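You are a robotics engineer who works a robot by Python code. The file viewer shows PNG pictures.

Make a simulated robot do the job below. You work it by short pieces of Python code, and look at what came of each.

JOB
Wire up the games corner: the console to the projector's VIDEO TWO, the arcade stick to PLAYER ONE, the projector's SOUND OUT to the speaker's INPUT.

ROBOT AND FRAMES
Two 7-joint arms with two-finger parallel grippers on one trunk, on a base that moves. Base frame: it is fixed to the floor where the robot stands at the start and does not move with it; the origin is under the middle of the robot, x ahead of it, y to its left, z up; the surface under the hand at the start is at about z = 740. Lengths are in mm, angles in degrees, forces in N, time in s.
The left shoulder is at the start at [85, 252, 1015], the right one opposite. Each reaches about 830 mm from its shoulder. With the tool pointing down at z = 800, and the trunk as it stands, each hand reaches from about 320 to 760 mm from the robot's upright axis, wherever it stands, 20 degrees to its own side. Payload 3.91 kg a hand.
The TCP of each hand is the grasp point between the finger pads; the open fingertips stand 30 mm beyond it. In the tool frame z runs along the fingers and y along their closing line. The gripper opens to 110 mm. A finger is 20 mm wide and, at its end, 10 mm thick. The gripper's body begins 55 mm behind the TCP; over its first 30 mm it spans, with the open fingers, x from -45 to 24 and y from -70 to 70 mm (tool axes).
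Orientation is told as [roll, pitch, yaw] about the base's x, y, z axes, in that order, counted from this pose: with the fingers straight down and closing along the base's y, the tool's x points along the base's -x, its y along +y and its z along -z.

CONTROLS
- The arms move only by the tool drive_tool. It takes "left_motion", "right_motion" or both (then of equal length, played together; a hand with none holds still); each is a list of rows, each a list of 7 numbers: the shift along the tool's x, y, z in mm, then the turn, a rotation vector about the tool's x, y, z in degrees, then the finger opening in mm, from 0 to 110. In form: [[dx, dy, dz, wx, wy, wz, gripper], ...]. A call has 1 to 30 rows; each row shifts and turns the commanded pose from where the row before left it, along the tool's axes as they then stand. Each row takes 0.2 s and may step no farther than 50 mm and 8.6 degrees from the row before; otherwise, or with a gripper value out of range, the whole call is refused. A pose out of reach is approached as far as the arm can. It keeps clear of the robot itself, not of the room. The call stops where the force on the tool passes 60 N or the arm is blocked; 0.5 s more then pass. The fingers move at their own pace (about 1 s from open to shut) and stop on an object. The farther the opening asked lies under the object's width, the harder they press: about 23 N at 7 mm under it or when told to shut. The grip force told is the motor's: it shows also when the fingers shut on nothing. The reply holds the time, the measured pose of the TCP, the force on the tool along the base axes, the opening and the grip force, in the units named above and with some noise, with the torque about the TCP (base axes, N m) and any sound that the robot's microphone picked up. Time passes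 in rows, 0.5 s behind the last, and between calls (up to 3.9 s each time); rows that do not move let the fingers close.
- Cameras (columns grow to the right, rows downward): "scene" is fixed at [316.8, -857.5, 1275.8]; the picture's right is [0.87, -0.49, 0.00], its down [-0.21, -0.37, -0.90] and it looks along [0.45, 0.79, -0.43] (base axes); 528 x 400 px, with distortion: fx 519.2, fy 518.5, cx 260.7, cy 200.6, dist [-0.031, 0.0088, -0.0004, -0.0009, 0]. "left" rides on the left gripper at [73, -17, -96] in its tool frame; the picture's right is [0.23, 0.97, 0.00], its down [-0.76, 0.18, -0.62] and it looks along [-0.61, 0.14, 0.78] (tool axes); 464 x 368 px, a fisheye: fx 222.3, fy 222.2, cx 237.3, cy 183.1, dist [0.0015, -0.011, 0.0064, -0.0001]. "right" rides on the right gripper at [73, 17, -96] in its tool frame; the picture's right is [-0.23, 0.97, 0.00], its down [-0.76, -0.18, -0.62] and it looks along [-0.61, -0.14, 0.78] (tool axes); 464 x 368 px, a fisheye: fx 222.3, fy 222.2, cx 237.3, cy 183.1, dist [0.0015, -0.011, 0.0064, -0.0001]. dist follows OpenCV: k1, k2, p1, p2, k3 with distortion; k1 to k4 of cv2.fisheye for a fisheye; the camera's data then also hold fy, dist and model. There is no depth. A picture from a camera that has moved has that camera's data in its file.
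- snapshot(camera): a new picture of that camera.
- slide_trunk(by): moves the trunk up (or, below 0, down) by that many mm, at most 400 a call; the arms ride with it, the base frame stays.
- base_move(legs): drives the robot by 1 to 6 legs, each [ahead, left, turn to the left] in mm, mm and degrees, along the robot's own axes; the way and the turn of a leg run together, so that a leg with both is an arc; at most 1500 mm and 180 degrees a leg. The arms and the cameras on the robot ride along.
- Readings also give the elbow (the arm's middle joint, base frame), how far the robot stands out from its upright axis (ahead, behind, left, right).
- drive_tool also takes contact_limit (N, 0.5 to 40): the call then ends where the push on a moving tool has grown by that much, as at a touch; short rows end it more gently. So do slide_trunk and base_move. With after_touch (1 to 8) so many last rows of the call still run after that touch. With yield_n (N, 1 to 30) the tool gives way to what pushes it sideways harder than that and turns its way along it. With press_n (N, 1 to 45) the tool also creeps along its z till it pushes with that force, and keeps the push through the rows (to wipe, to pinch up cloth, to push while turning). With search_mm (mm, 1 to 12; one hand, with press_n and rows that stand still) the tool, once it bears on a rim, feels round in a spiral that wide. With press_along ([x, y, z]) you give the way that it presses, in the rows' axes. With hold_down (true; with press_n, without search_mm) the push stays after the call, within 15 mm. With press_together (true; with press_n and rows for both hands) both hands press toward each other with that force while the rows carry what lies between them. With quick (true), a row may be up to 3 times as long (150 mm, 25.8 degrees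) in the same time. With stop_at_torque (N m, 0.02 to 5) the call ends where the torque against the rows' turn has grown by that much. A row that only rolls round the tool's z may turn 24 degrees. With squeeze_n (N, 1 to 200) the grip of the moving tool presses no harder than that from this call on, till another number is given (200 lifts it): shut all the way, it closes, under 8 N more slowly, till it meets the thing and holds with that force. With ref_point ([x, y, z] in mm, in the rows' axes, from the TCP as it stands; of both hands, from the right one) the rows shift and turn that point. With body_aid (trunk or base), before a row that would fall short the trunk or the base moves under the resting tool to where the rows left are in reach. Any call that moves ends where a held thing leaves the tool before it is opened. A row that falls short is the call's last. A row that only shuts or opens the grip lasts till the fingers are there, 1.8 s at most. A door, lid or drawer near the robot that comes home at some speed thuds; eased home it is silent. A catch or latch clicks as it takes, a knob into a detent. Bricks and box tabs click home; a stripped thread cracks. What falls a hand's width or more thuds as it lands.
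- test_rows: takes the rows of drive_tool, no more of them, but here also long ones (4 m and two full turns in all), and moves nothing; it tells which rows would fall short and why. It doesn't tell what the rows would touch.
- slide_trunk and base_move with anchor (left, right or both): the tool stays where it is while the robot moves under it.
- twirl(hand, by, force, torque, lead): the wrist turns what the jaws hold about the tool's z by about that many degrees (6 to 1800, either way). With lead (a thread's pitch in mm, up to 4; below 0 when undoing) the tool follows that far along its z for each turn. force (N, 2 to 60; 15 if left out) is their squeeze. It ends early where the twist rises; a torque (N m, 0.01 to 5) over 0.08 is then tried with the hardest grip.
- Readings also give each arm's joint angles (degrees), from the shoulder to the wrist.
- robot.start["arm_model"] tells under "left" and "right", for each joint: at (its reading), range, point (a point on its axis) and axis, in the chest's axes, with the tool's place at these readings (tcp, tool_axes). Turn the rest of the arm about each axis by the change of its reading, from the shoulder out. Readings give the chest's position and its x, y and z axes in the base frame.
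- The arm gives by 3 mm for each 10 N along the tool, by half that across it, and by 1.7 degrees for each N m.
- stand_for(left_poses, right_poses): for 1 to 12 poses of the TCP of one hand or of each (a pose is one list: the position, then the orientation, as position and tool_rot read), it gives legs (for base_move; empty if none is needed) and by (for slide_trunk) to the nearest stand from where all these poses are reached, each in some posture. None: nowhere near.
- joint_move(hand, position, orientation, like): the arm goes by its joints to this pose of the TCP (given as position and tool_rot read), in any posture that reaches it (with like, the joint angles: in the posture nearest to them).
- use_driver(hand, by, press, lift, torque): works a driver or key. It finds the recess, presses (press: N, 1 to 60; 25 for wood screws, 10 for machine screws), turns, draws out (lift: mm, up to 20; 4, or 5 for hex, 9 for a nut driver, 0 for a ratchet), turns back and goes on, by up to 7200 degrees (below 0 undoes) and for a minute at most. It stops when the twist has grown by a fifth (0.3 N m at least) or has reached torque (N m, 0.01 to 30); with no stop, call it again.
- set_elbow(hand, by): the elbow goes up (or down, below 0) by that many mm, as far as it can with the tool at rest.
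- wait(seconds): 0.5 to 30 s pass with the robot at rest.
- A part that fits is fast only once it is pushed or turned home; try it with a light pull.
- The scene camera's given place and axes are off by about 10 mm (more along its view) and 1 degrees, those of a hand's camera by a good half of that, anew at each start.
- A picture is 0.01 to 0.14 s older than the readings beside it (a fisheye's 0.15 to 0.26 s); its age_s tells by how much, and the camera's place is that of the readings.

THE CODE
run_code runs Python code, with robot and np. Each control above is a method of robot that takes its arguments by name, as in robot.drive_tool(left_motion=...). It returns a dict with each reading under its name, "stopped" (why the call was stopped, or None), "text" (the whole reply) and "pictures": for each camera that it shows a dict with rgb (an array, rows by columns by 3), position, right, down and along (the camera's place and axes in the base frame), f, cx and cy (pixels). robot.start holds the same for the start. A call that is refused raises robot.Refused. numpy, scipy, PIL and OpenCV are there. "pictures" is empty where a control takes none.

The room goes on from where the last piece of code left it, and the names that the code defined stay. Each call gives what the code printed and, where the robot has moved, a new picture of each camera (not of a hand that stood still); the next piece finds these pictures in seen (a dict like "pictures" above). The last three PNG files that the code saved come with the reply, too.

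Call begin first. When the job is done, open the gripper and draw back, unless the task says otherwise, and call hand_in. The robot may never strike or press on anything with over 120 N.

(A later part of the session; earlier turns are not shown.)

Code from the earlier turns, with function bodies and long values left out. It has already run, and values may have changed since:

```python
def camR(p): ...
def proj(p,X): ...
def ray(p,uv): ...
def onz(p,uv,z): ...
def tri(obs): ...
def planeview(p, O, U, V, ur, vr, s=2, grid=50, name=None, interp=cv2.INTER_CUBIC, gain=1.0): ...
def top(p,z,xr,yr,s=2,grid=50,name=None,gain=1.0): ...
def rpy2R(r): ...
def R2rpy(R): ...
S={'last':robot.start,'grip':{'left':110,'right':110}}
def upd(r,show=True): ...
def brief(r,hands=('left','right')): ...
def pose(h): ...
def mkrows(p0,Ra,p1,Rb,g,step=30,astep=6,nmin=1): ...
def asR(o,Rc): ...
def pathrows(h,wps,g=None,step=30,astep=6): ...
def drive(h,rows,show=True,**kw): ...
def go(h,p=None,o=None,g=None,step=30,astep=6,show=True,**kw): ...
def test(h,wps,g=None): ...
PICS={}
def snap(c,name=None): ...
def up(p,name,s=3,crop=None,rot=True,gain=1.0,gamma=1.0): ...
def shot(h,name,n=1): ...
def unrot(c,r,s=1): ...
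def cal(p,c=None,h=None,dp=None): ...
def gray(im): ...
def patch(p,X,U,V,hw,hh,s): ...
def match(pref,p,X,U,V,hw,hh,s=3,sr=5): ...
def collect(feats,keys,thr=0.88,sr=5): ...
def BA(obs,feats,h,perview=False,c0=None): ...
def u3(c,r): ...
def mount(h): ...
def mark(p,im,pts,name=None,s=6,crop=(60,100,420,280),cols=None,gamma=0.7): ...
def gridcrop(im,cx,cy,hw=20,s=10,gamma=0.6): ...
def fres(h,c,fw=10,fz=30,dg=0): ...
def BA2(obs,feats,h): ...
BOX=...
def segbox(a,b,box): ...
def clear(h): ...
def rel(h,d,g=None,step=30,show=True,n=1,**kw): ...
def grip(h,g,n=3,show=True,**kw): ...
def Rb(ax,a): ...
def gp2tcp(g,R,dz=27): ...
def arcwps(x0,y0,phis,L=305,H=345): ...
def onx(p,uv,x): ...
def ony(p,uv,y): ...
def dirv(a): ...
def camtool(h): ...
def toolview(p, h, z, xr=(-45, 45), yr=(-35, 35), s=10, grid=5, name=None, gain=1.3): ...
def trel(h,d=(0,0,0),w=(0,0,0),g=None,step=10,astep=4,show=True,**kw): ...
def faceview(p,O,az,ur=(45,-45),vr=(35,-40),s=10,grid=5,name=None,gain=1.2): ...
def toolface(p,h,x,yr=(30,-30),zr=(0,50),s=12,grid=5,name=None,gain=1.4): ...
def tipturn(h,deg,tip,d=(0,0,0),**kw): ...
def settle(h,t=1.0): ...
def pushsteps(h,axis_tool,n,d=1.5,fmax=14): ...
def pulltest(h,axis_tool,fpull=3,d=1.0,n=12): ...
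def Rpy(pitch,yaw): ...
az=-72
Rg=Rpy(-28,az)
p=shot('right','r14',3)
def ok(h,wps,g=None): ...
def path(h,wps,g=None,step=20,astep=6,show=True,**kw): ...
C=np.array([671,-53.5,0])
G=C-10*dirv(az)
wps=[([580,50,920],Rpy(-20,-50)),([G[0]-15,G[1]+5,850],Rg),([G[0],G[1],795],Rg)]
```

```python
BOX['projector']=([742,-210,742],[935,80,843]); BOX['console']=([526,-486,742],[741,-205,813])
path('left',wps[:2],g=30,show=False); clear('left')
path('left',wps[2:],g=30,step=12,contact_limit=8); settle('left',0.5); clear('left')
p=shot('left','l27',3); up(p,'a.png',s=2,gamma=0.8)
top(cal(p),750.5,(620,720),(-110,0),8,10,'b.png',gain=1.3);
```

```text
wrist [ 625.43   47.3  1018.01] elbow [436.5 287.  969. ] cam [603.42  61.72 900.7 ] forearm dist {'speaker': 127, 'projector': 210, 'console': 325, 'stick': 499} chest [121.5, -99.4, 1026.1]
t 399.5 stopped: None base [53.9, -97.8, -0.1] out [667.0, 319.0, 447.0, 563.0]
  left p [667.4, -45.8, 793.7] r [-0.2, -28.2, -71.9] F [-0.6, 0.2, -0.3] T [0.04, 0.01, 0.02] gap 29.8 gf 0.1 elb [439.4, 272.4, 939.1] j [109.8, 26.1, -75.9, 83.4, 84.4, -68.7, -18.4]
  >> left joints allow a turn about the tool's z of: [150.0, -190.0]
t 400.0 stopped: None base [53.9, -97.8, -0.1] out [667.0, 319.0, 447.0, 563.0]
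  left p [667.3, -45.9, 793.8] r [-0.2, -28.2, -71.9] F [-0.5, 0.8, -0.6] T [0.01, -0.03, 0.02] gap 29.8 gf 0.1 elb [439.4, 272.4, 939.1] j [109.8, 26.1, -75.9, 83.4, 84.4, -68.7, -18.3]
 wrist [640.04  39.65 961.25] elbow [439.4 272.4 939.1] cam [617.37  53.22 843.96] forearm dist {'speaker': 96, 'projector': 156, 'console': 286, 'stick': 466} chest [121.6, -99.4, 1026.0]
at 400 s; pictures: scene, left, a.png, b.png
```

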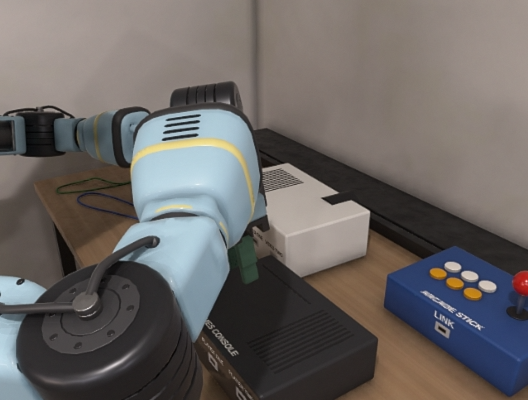

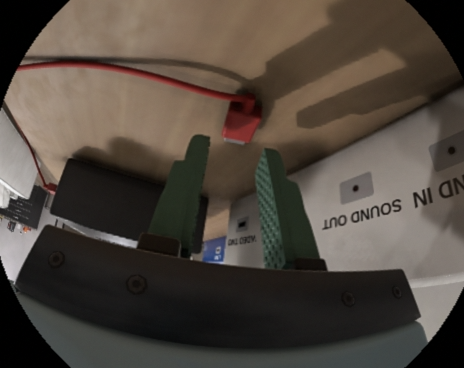

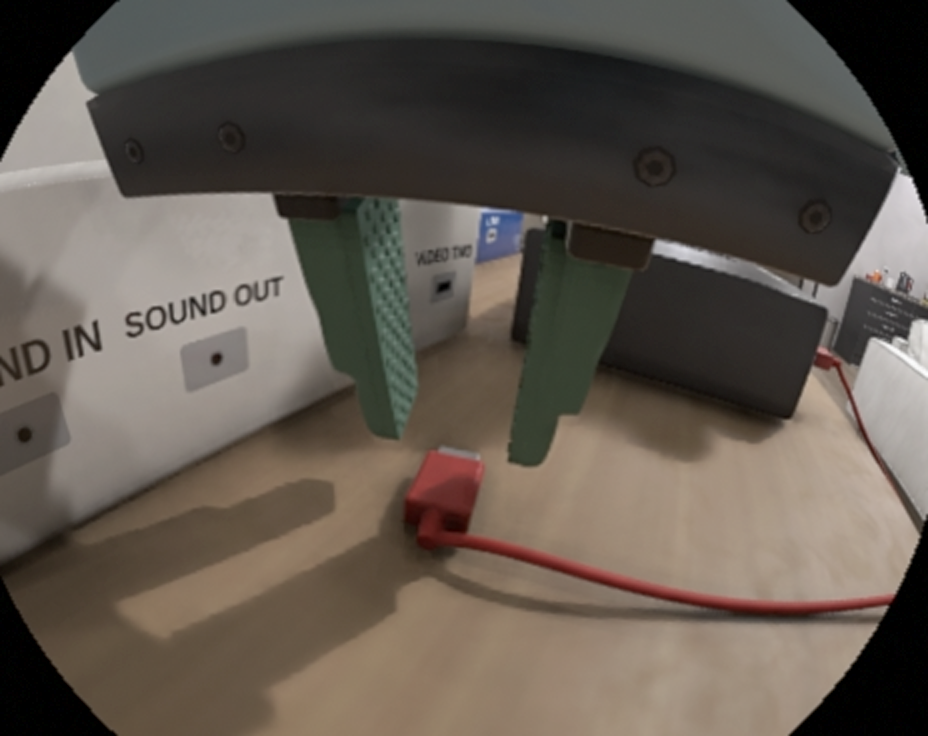

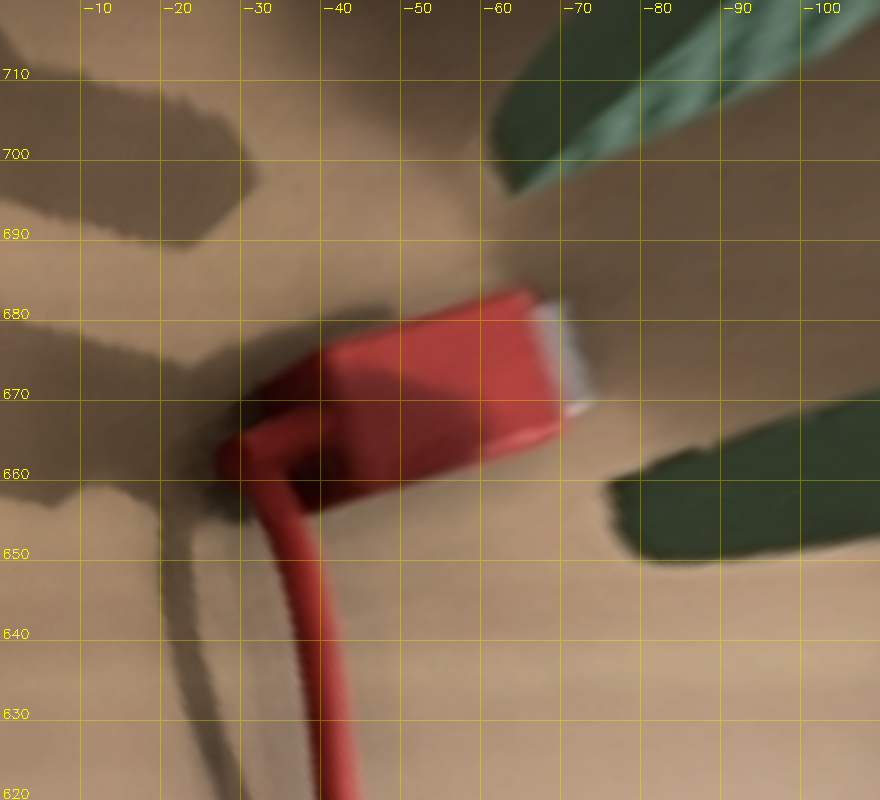

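```python
rel('left',[1.1,0.4,-14],step=5,contact_limit=6,show=False)
r=rel('left',[0,0,-14],step=0.8,contact_limit=4); clear('left')
z0=pose('left')[0][2]
r=grip('left',0,5)
path('left',[([655,-50,z0+15],Rg),([625,-75,z0+15],Rpy(-28,-5))],step=8,astep=5,show=False)
r=rel('left',[0,0,-9],step=3,show=False)
r=rel('left',[0,0,-12],step=0.8,contact_limit=3)
grip('left',34,3,show=False)
trel('left',[0,0,-60],step=10,show=False); settle('left',0.5)
p=shot('left','l28',3); up(p,'a.png',s=2,gamma=0.8)
top(cal(p),750.5,(580,700),(-130,-10),8,10,'b.png',gain=1.3);
```

```text
t 405.3 stopped: stopped in row 15 (left hand): the force on the tool changed by as much as was asked; the commanded pose now lies on the row's line, as far along as the tool got base [53.9, -97.8, -0.1] out [667.0, 319.0, 445.0, 563.0]
  left p [667.0, -44.9, 770.9] r [-0.2, -28.2, -71.9] F [0.3, 0.5, -0.1] T [0.06, 0.01, -0.02] gap 29.7 gf 0.0 elb [435.9, 269.0, 931.2] j [107.9, 25.9, -77.4, 82.2, 83.6, -66.0, -19.6]
  >> left joints allow a turn about the tool's z of: [150.0, -190.0]
  >> stopped in row 15 (left hand): the force on the tool changed by as much as was asked; the commanded pose now lies on the row's line, as far along as the tool got
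 wrist [639.74  40.65 938.35] elbow [435.9 269.  931.2] cam [617.07  54.22 821.06] forearm dist {'speaker': 90, 'projector': 140, 'console': 276, 'stick': 460} chest [120.0, -99.0, 1028.5]
t 406.6 stopped: None base [53.9, -97.8, -0.1] out [667.0, 319.0, 445.0, 563.0]
  left p [667.0, -45.0, 771.0] r [-0.2, -28.2, -71.9] F [-1.1, -0.4, 0.1] T [0.0, 0.0, -0.02] gap 18.9 gf 22.8 elb [435.9, 269.0, 931.2] j [107.9, 25.9, -77.4, 82.2, 83.6, -66.0, -19.6]
  >> left joints allow a turn about the tool's z of: [150.0, -190.0]
t 414.0 stopped: stopped in row 11 (left hand): the force on the tool changed by as much as was asked; the commanded pose now lies on the row's line, as far along as the tool got base [53.9, -97.8, -0.1] out [597.0, 319.0, 387.0, 563.0]
  left p [626.2, -76.0, 770.9] r [-0.1, -28.0, -4.8] F [0.2, -0.2, 0.4] T [0.03, 0.02, 0.0] gap 18.9 gf 22.8 elb [446.8, 228.2, 919.2] j [106.5, 17.9, -81.3, 98.5, 46.4, -87.0, 73.0]
  >> left joints allow a turn about the tool's z of: [270.0, -150.0]
  >> stopped in row 11 (left hand): the force on the tool changed by as much as was asked; the commanded pose now lies on the row's line, as far along as the tool got
t 417.0 stopped: None base [53.9, -97.8, -0.1] out [570.0, 319.0, 394.0, 563.0]
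  left p [598.0, -71.9, 822.8] r [-0.1, -28.0, -4.8] F [-0.2, 0.4, 0.2] T [-0.01, 0.03, -0.02] gap 34.2 gf 0.1 elb [449.5, 230.8, 938.7] j [109.6, 18.9, -77.4, 106.3, 50.5, -94.9, 75.7]
at 417 s; pictures: scene, left, a.png, b.png
```

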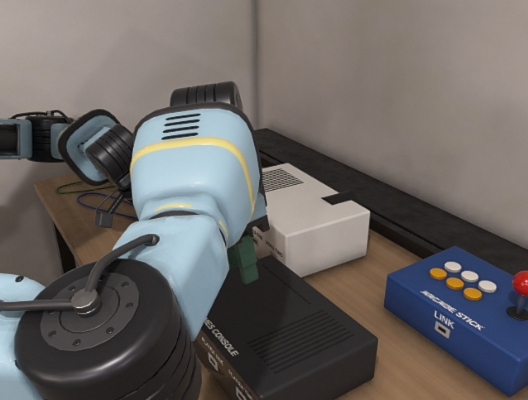

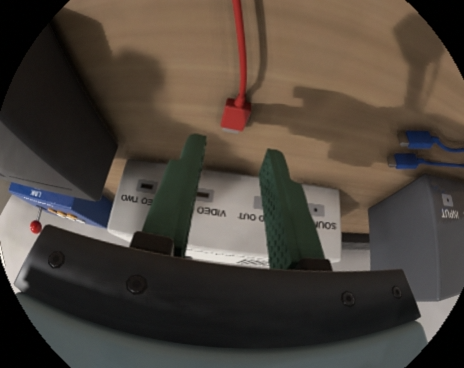

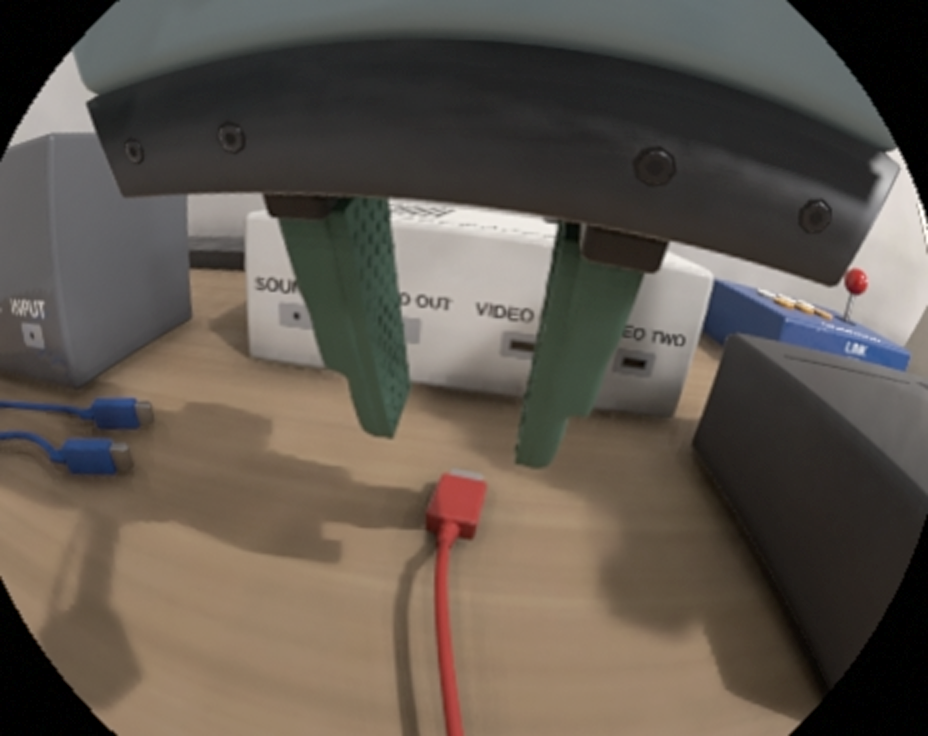

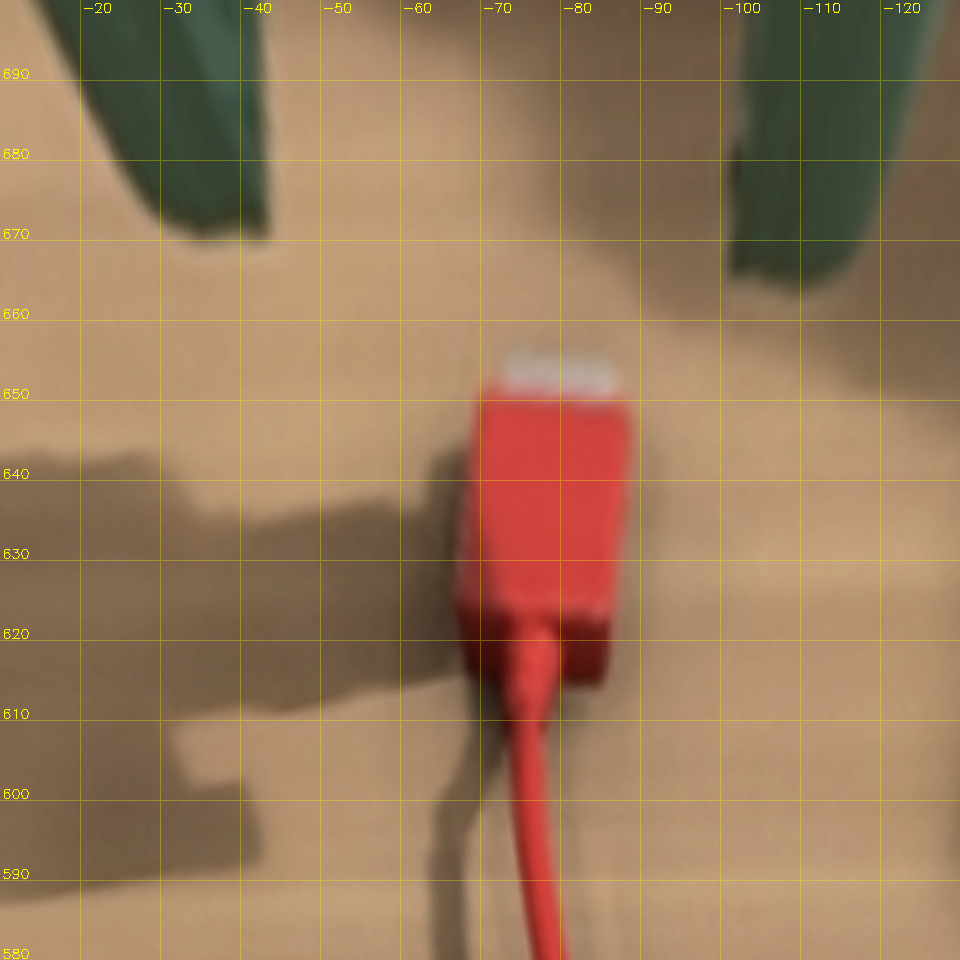

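```python
path('left',[([560,0,930],[0,-20,0]),([500,280,980],[0,-15,0])],g=60,show=False); clear('left')
az=-5.5; G=np.array([636.5,-77.7,0])-3.5*dirv(az)
print(ok('right',[([G[0],G[1],800],[0,0,az]),([727,-171,802],[0,0,0])]))
path('right',[([620,-120,900],[0,0,az]),([G[0],G[1],800],[0,0,az])],g=30,show=False); settle('right',0.7); clear('right')
p=shot('right','r15',3)
toolview(p,'right',pose('right')[0][2]-750,name='b.png');
```

```text
wrist [ 450.2   277.92 1165.24] elbow [ 247.2  467.9 1033. ] cam [ 404.2   261.33 1055.41] forearm dist {'speaker': 319, 'projector': 478, 'console': 603, 'stick': 823} chest [120.7, -99.5, 1026.1]
True
t 426.4 stopped: None base [53.9, -97.8, -0.1] out [631.0, 319.0, 640.0, 315.0]
  right p [635.1, -78.0, 799.5] r [0.1, 0.0, -5.6] F [0.4, -0.6, 0.8] T [-0.01, 0.03, -0.01] gap 30.1 gf 0.1 elb [471.2, -340.6, 996.0] j [120.8, 3.3, -88.4, 66.9, -94.3, 89.5, -110.8]
 wrist [635.07 -78.33 989.5 ] elbow [ 471.2 -340.6  996. ] cam [564.09 -54.12 895.53] forearm dist {'speaker': 256, 'projector': 181, 'console': 180, 'stick': 371} chest [121.0, -99.5, 1028.0]
at 426 s; pictures: scene, right, left, b.png
```

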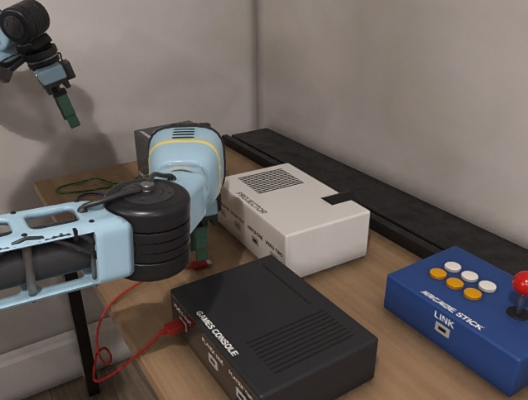

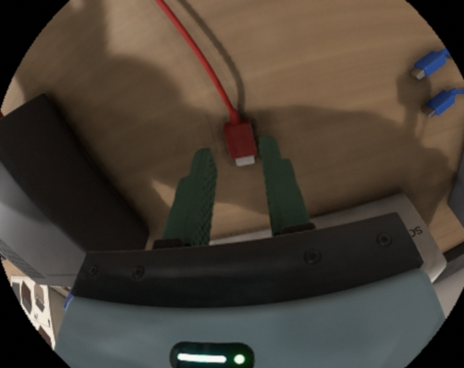

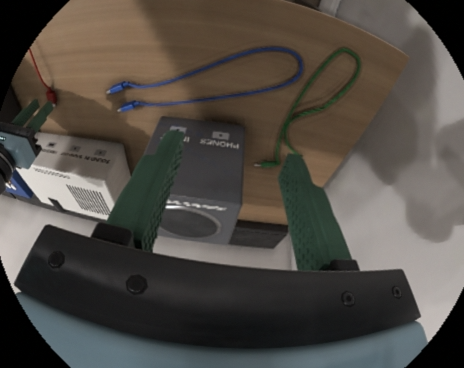

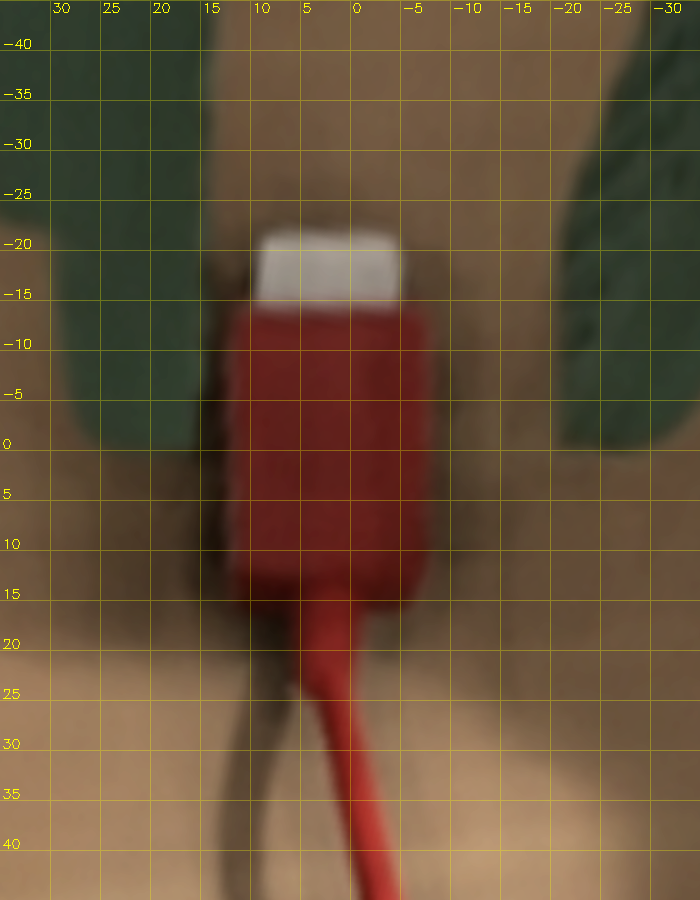

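```python
pc=cal(PICS['r8'])
print([onz(pc,unrot(*uv,3),777.7) for uv in[(815,450),(641,475),(445,510)]])
trel('right',[2.5,2.2,22],g=28,show=False)
r=trel('right',[0,0,14],step=0.8,contact_limit=4)
r=grip('right',0,5)
r=trel('right',[0,0,-33],step=6,show=False); settle('right',0.7)
p=shot('right','r16',3); c=toolview(p,'right',19,name='a.png')
```

```text
[array([ 743.2 , -168.88,  777.7 ]), array([744.05, -99.81, 777.7 ]), array([743.85, -25.64, 777.7 ])]
t 430.8 stopped: stopped in row 14 (right hand): the force on the tool changed by as much as was asked; the commanded pose now lies on the row's line, as far along as the tool got base [53.9, -97.8, -0.1] out [629.0, 319.0, 640.0, 314.0]
  right p [631.6, -75.0, 770.4] r [0.0, 0.0, -5.6] F [0.2, 0.3, 0.5] T [0.01, 0.01, 0.01] gap 28.0 gf 0.1 elb [469.0, -336.7, 978.2] j [118.3, 2.8, -89.9, 66.3, -95.9, 87.1, -110.7]
  >> right joints allow a turn about the tool's z of: [300.0, -60.0]
  >> stopped in row 14 (right hand): the force on the tool changed by as much as was asked; the commanded pose now lies on the row's line, as far along as the tool got
t 432.1 stopped: None base [53.9, -97.8, -0.1] out [629.0, 319.0, 640.0, 314.0]
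  right p [631.6, -75.1, 770.4] r [0.0, 0.0, -5.6] F [-0.3, -0.1, -0.1] T [0.0, 0.01, -0.02] gap 19.1 gf 22.4 elb [469.0, -336.7, 978.2] j [118.3, 2.8, -89.9, 66.3, -95.9, 87.1, -110.7]
  >> right joints allow a turn about the tool's z of: [300.0, -60.0]
t 434.3 stopped: None base [53.9, -97.8, -0.1] out [629.0, 319.0, 640.0, 314.0]
  right p [631.8, -73.7, 802.4] r [0.0, 0.0, -5.6] F [0.4, 0.5, -0.2] T [-0.02, -0.02, -0.01] gap 19.1 gf 23.3 elb [473.0, -340.0, 992.3] j [121.0, 3.0, -88.2, 67.1, -94.1, 89.9, -110.4]
at 434 s; pictures: scene, right, a.png
```

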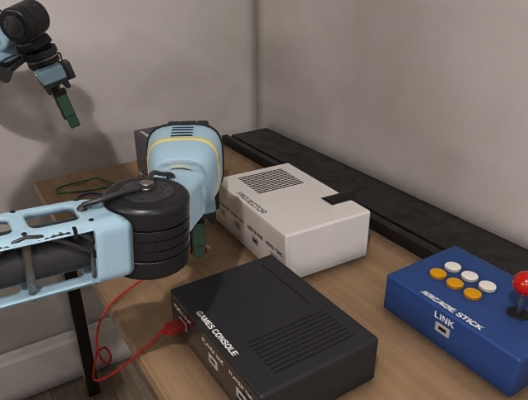

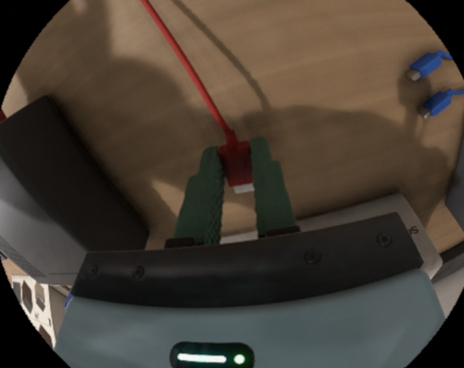

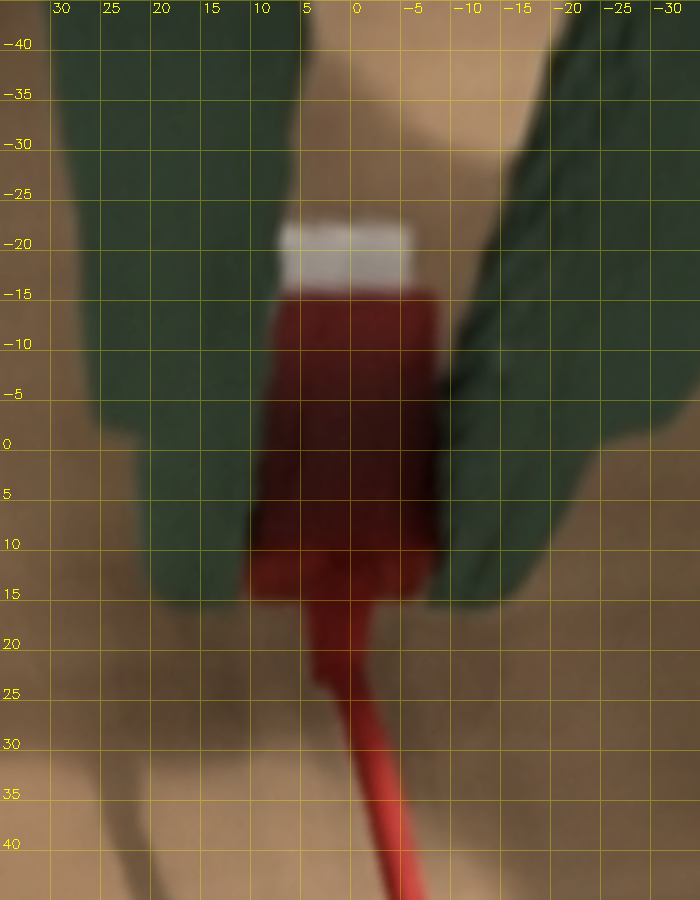

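```python
path('right',[([690,-165,804],[0,0,0]),([708,-169,802.5],[0,0,0])],step=8,show=False,contact_limit=6); settle('right',1); clear('right')
p=shot('right','j0',3); up(p,'a.png',s=2,gamma=0.8)
toolface(p,'right',-35.5,(190,-50),(-20,70),6,10,'b.png',gain=1.2)
toolface(p,'right',-35.5,(15,-20),(10,40),20,2.5,name='c.png',gain=1.6);
```

```text
t 440.9 stopped: None base [53.9, -97.8, -0.1] out [708.0, 319.0, 640.0, 339.0]
  right p [708.9, -170.2, 802.9] r [0.0, -0.1, 0.1] F [-0.4, 0.4, -0.3] T [0.0, 0.02, 0.01] gap 19.1 gf 23.2 elb [473.9, -369.5, 996.6] j [121.5, 8.1, -87.8, 53.4, -93.7, 89.3, -134.6]
 wrist [ 708.57 -170.2   992.9 ] elbow [ 473.9 -369.5  996.6] cam [ 635.7  -153.33  898.77] forearm dist {'speaker': 345, 'projector': 154, 'console': 181, 'stick': 290} chest [121.0, -99.5, 1028.0]
at 441 s; pictures: scene, right, a.png, b.png, c.png
```

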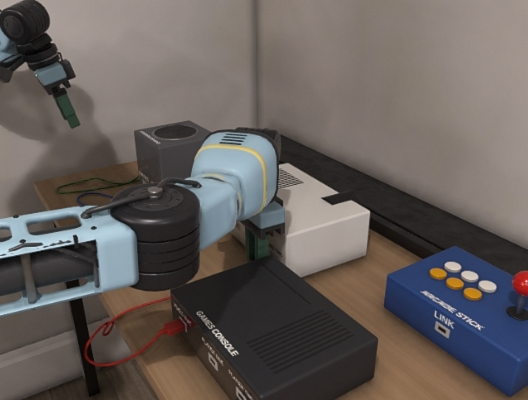

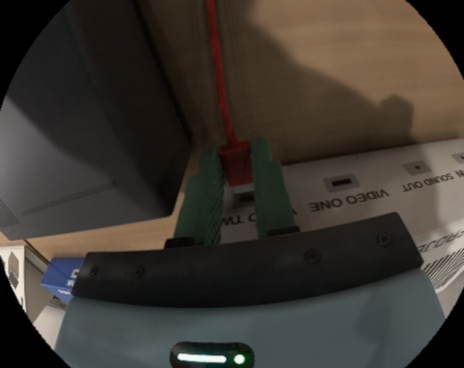

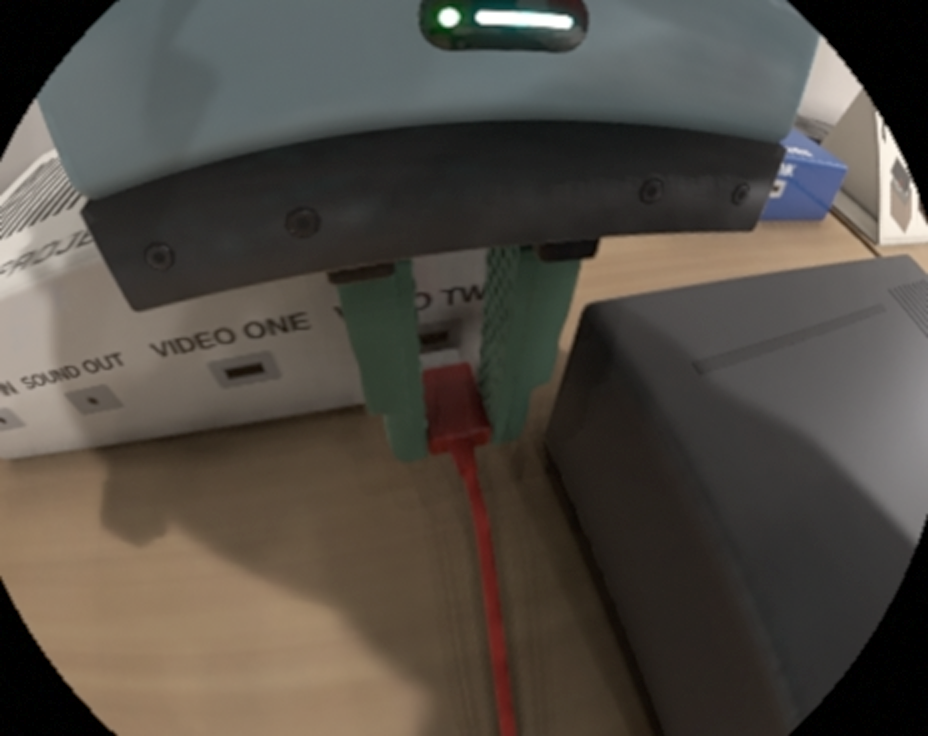

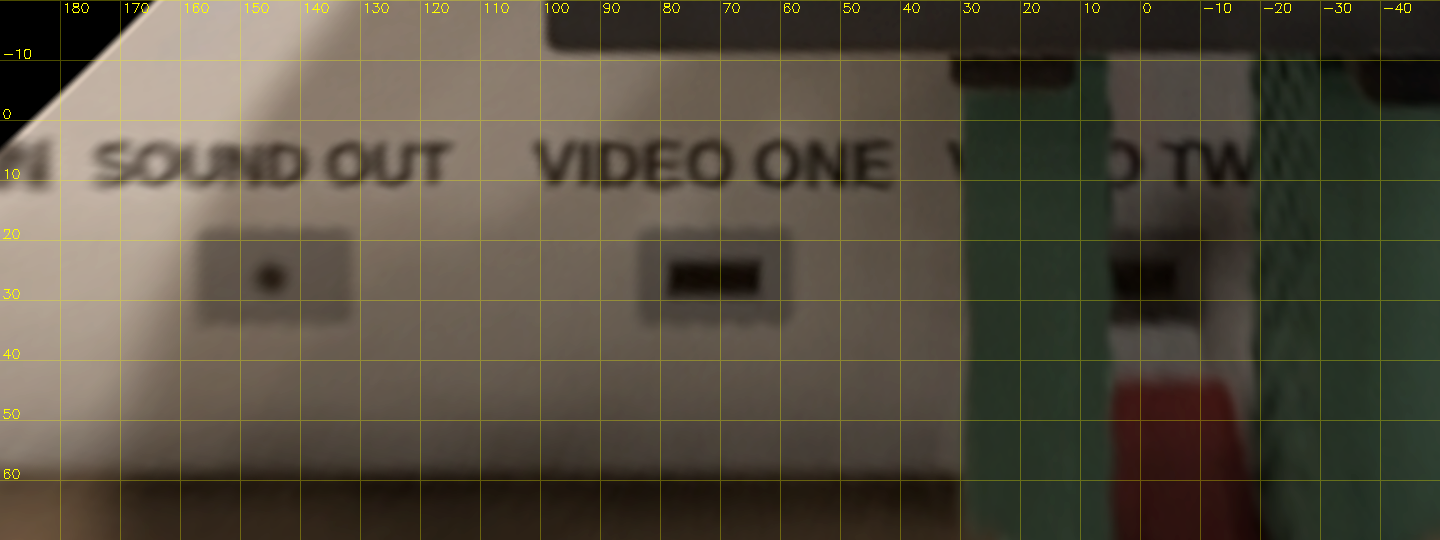

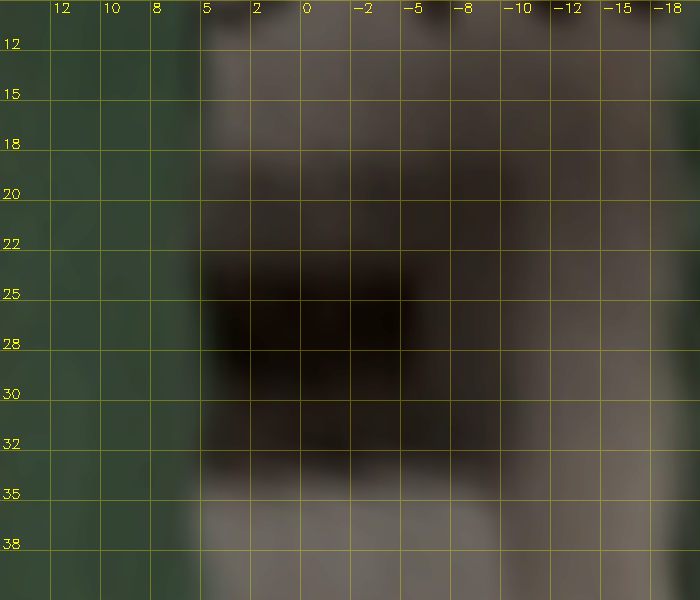

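```python
trel('right',[-5,1.8,1.2],step=3,show=False); settle('right',0.7)
r=trel('right',[-8,0,0],step=0.5,contact_limit=3); settle('right',0.7)
p=shot('right','j1',3)
toolface(p,'right',-25.5,(190,-50),(-20,70),6,10,'b.png',gain=1.2)
toolface(p,'right',-25.5,(15,-20),(10,40),20,2.5,name='c.png',gain=2.5);
```

```text
t 442.4 stopped: None base [53.9, -97.8, -0.1] out [713.0, 319.0, 640.0, 332.0]
  right p [712.7, -168.5, 802.1] r [0.0, -0.1, 0.1] F [0.2, 0.5, -0.4] T [-0.01, -0.01, -0.02] gap 19.1 gf 22.7 elb [469.1, -361.0, 998.7] j [121.5, 6.9, -87.8, 50.8, -93.8, 89.2, -136.0]
t 444.6 stopped: stopped in row 9 (right hand): the force on the tool changed by as much as was asked; the commanded pose now lies on the row's line, as far along as the tool got base [53.9, -97.8, -0.1] out [716.0, 319.0, 640.0, 326.0]
  right p [716.3, -168.1, 801.2] r [0.0, -0.1, 0.1] F [-0.9, -0.4, 0.9] T [0.02, -0.03, -0.03] gap 19.1 gf 22.8 elb [470.3, -354.7, 999.3] j [121.5, 6.0, -87.8, 48.8, -93.8, 89.1, -137.0]
  >> right joints allow a turn about the tool's z of: [310.0, -30.0]
  >> stopped in row 9 (right hand): the force on the tool changed by as much as was asked; the commanded pose now lies on the row's line, as far along as the tool got
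t 445.3 stopped: None base [53.9, -97.8, -0.1] out [716.0, 319.0, 640.0, 326.0]
  right p [716.3, -168.1, 801.2] r [0.0, -0.1, 0.1] F [-0.1, -1.0, 0.7] T [-0.02, -0.02, 0.02] gap 19.1 gf 23.1 elb [470.3, -354.7, 999.3] j [121.5, 6.0, -87.8, 48.9, -93.8, 89.1, -137.0]
at 445 s; pictures: scene, right, b.png, c.png
```

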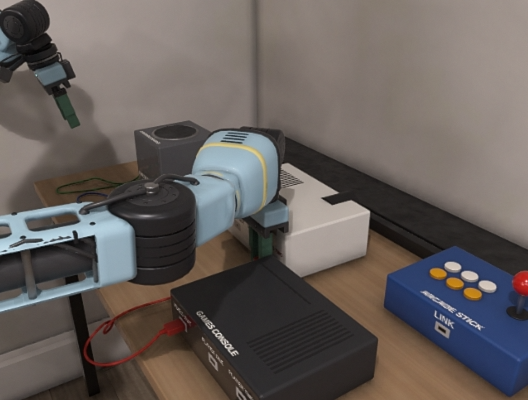

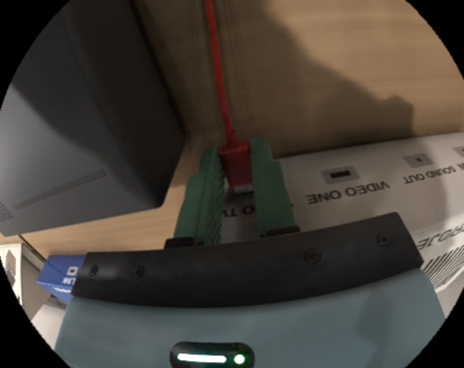

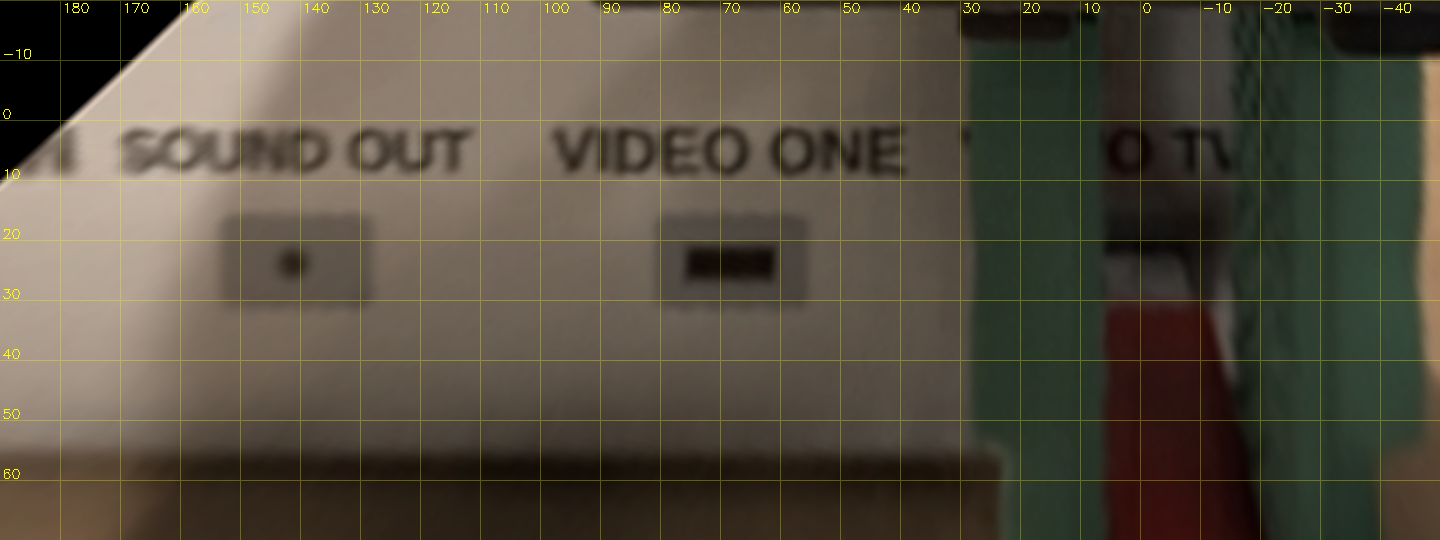

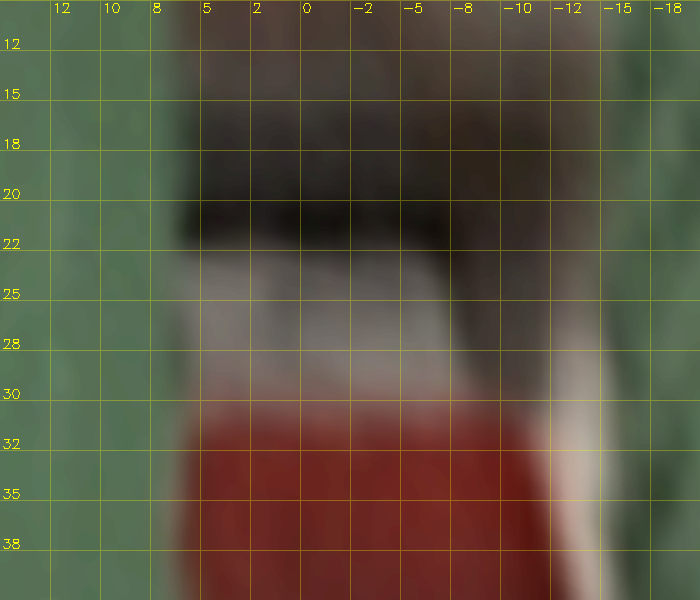

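```python
r=pushsteps('right',[-1,0,0],5,1.2,9)
p=shot('right','j2',3)
toolface(p,'right',-24,(15,-20),(10,40),20,2.5,name='c.png',gain=2.5);
```

```text
0 trav 0.5 Fax 2.0 F [-2.   0.1  2.9] T [0.0, -0.04, 0.0] gap 19.1 []
1 trav 1.0 Fax 2.9 F [-2.9 -1.   2.2] T [-0.03, -0.01, 0.01] gap 19.1 []
2 trav 2.4 Fax 2.5 F [-2.5 -0.2  0.8] T [-0.01, 0.1, -0.05] gap 19.1 []
3 trav 3.6 Fax 7.1 F [-7.1 -0.4 -0.1] T [0.0, 0.13, 0.03] gap 19.1 []
4 trav 3.8 Fax 7.7 F [-7.7 -2.   1.7] T [-0.01, 0.1, -0.04] gap 19.1 []
at 451 s; pictures: scene, right, c.png
```

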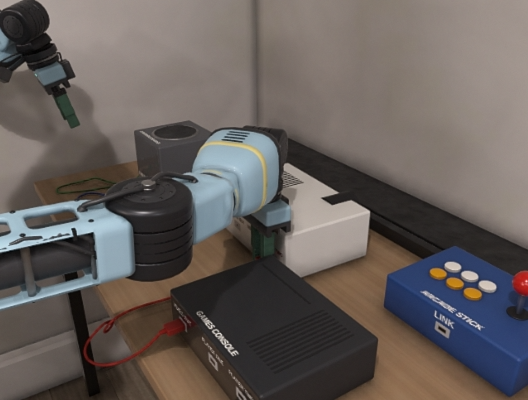

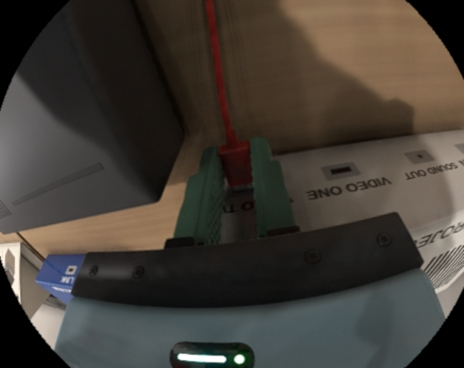

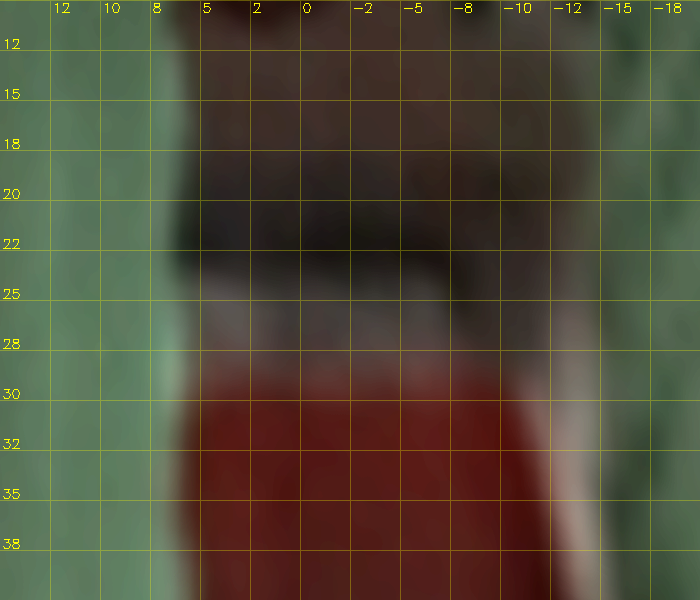

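```python
r=pushsteps('right',[-1,0,0],9,1.2,13.5)
p=shot('right','j3',3)
toolface(p,'right',-17,(20,-25),(5,40),20,5,name='c.png',gain=2.5);
```

```text
0 trav 1.1 Fax 8.9 F [-8.9 -1.7  2.6] T [-0.05, 0.16, -0.04] gap 19.1 []
1 trav 1.3 Fax 10.2 F [-10.2  -1.9   2.8] T [-0.08, 0.17, -0.05] gap 19.1 []
2 trav 2.3 Fax 11.4 F [-11.4  -0.4   1. ] T [-0.04, 0.22, 0.0] gap 19.1 []
3 trav 4.6 Fax 8.6 F [-8.6 -1.1  2.5] T [-0.02, 0.14, 0.0] gap 19.1 ['heard: snap']
4 trav 5.1 Fax 9.8 F [-9.8 -1.6  2.4] T [0.0, 0.17, -0.04] gap 19.1 []
5 trav 6.4 Fax 11.3 F [-11.3  -1.2   2.9] T [-0.04, 0.16, -0.04] gap 19.1 []
6 trav 6.7 Fax 16.8 F [-16.8  -3.3   3.9] T [-0.09, 0.25, -0.06] gap 19.1 []
at 459 s; pictures: scene, right, c.png
```

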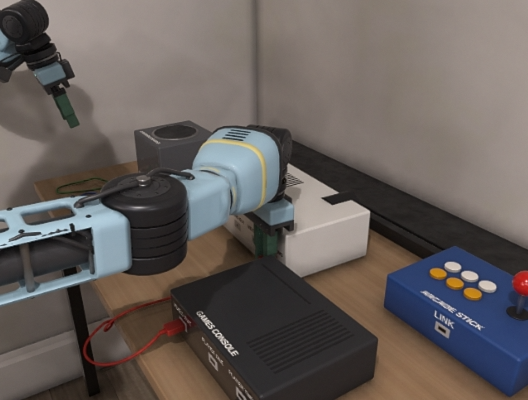

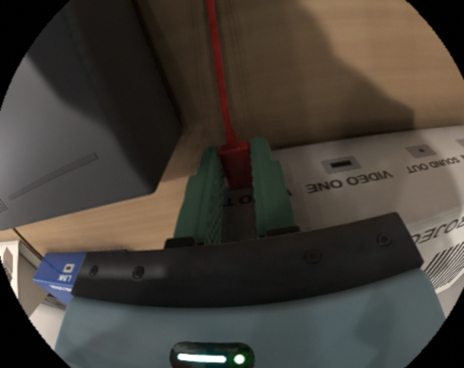

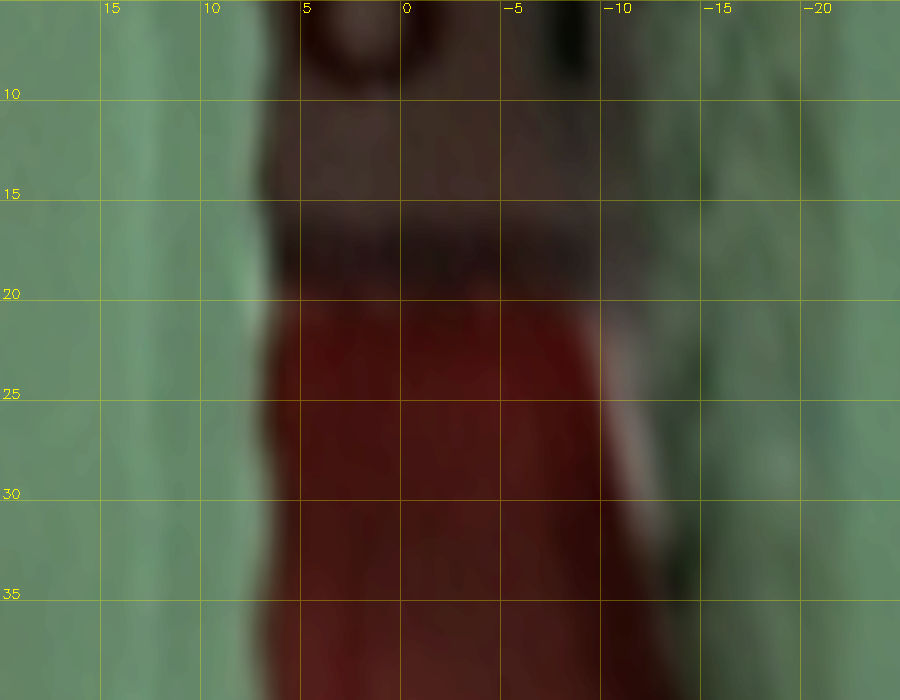

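```python
r=pulltest('right',[-1,0,0],2.5,1.2,10)
def neutral(h,axis_tool,n=3):
    a=np.array(axis_tool,float)
    for i in range(n):
        r=robot.wait(seconds=0.7); S['last']=r; p,R=pose(h); f=np.array(r[h+'_contact_force'])@(R@a)
        if -2.0<f<0.3: break
        trel(h,a*np.clip((f+0.8)*0.35,-2,2),show=False)
    print('axial',f)
neutral('right',[-1,0,0])
grip('right',32,3,show=False)
trel('right',[4,0,-45],step=8,show=False)
path('right',[([715,-165,905],[0,0,0]),([790,-165,900],[0,0,0])],g=70,show=False); settle('right',0.5)
p=shot('right','v1',3); up(p,'a.png',s=2,gamma=0.8)
top(cal(p),783,(690,780),(-215,-125),10,5,'b.png',gain=1.5);
```

```text
0 trav -0.1 Fax 11.3 F [-11.3  -3.    3.1] []
1 trav -0.2 Fax 6.0 F [-6.  -0.6  2.2] []
2 trav -0.2 Fax 3.5 F [-3.5  0.3  1.4] []
3 trav -0.3 Fax 0.4 F [-0.4  0.6  0.4] []
4 trav -0.4 Fax -3.5 F [ 3.5  1.2 -0.7] []
axial 0.19930156403629823
right hand would fall short: row 2 (row 2: the arm is stretched; short by 44.0 mm and 0.0 degrees; no clear posture reaches the last pose from here; it does with the base 100.0 mm ahead and 0.0 to the left; it does with the tool turned by [0.0, -30.0, 0.0] degrees about the base axes; with body_aid the robot looks for a place from which the rows are in reach)
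Traceback (most recent call last):
  File "code75", line 13, in <module>
    path('right',[([715,-165,905],[0,0,0]),([790,-165,900],[0,0,0])],g=70,show=False); settle('right',0.5)
    ~~~~^^^^^^^^^^^^^^^^^^^^^^^^^^^^^^^^^^^^^^^^^^^^^^^^^^^^^^^^^^^^^^^^^^^^^^^^^^^^^
  File "code66", line 8, in path
    if not ok(h,wps,g): raise RuntimeError('not in reach')
                        ^^^^^^^^^^^^^^^^^^^^^^^^^^^^^^^^^^
RuntimeError: not in reach
at 470 s; pictures: scene, right
```

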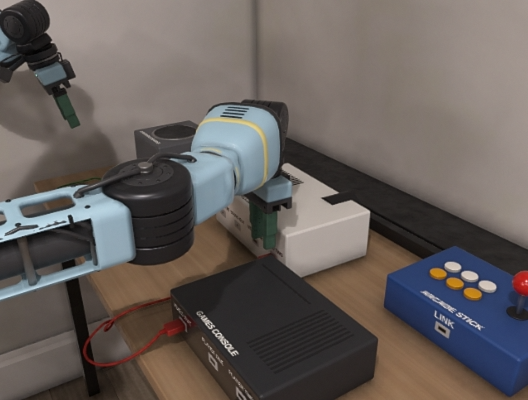

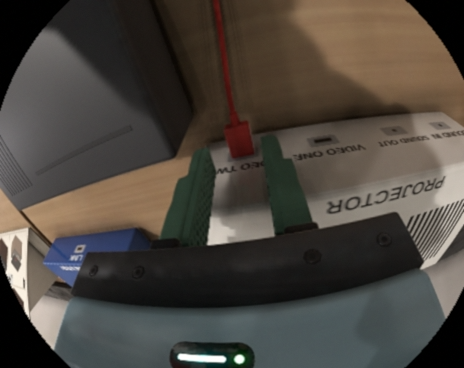

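```python
path('right',[([690,-170,920],[0,0,0]),([520,-330,1000],[0,-15,0])],g=70,show=False); clear('right')
path('left',[([505,320,900],[0,0,45]),([502,325,820],[0,0,88])],g=24,astep=8,show=False); settle('left',0.5); clear('left')
p=shot('left','l29',3)
top(cal(p),742,(460,580),(260,400),7,10,'b.png',gain=1.3);
```

```text
wrist [ 471.24 -331.39 1182.01] elbow [ 357.6 -597.8 1075.8] cam [ 424.91 -313.9  1072.46] forearm dist {'speaker': 591, 'projector': 451, 'console': 324, 'stick': 528} chest [119.9, -99.5, 1029.0]
t 476.7 stopped: None base [53.9, -97.8, -0.1] out [508.0, 318.0, 641.0, 568.0]
  left p [503.0, 325.8, 819.9] r [0.0, 0.2, 87.9] F [-0.3, -0.1, -0.5] T [0.0, -0.01, 0.02] gap 24.1 gf 0.2 elb [230.4, 469.6, 1002.6] j [107.6, 78.0, -72.9, 112.3, 87.1, -91.7, 121.5]
 wrist [ 503.02  326.46 1009.9 ] elbow [ 230.4  469.6 1002.6] cam [517.33 252.56 916.15] forearm dist {'speaker': 173, 'projector': 382, 'console': 567, 'stick': 785} chest [119.2, -99.1, 1034.7]
at 477 s; pictures: scene, right, left, b.png
```

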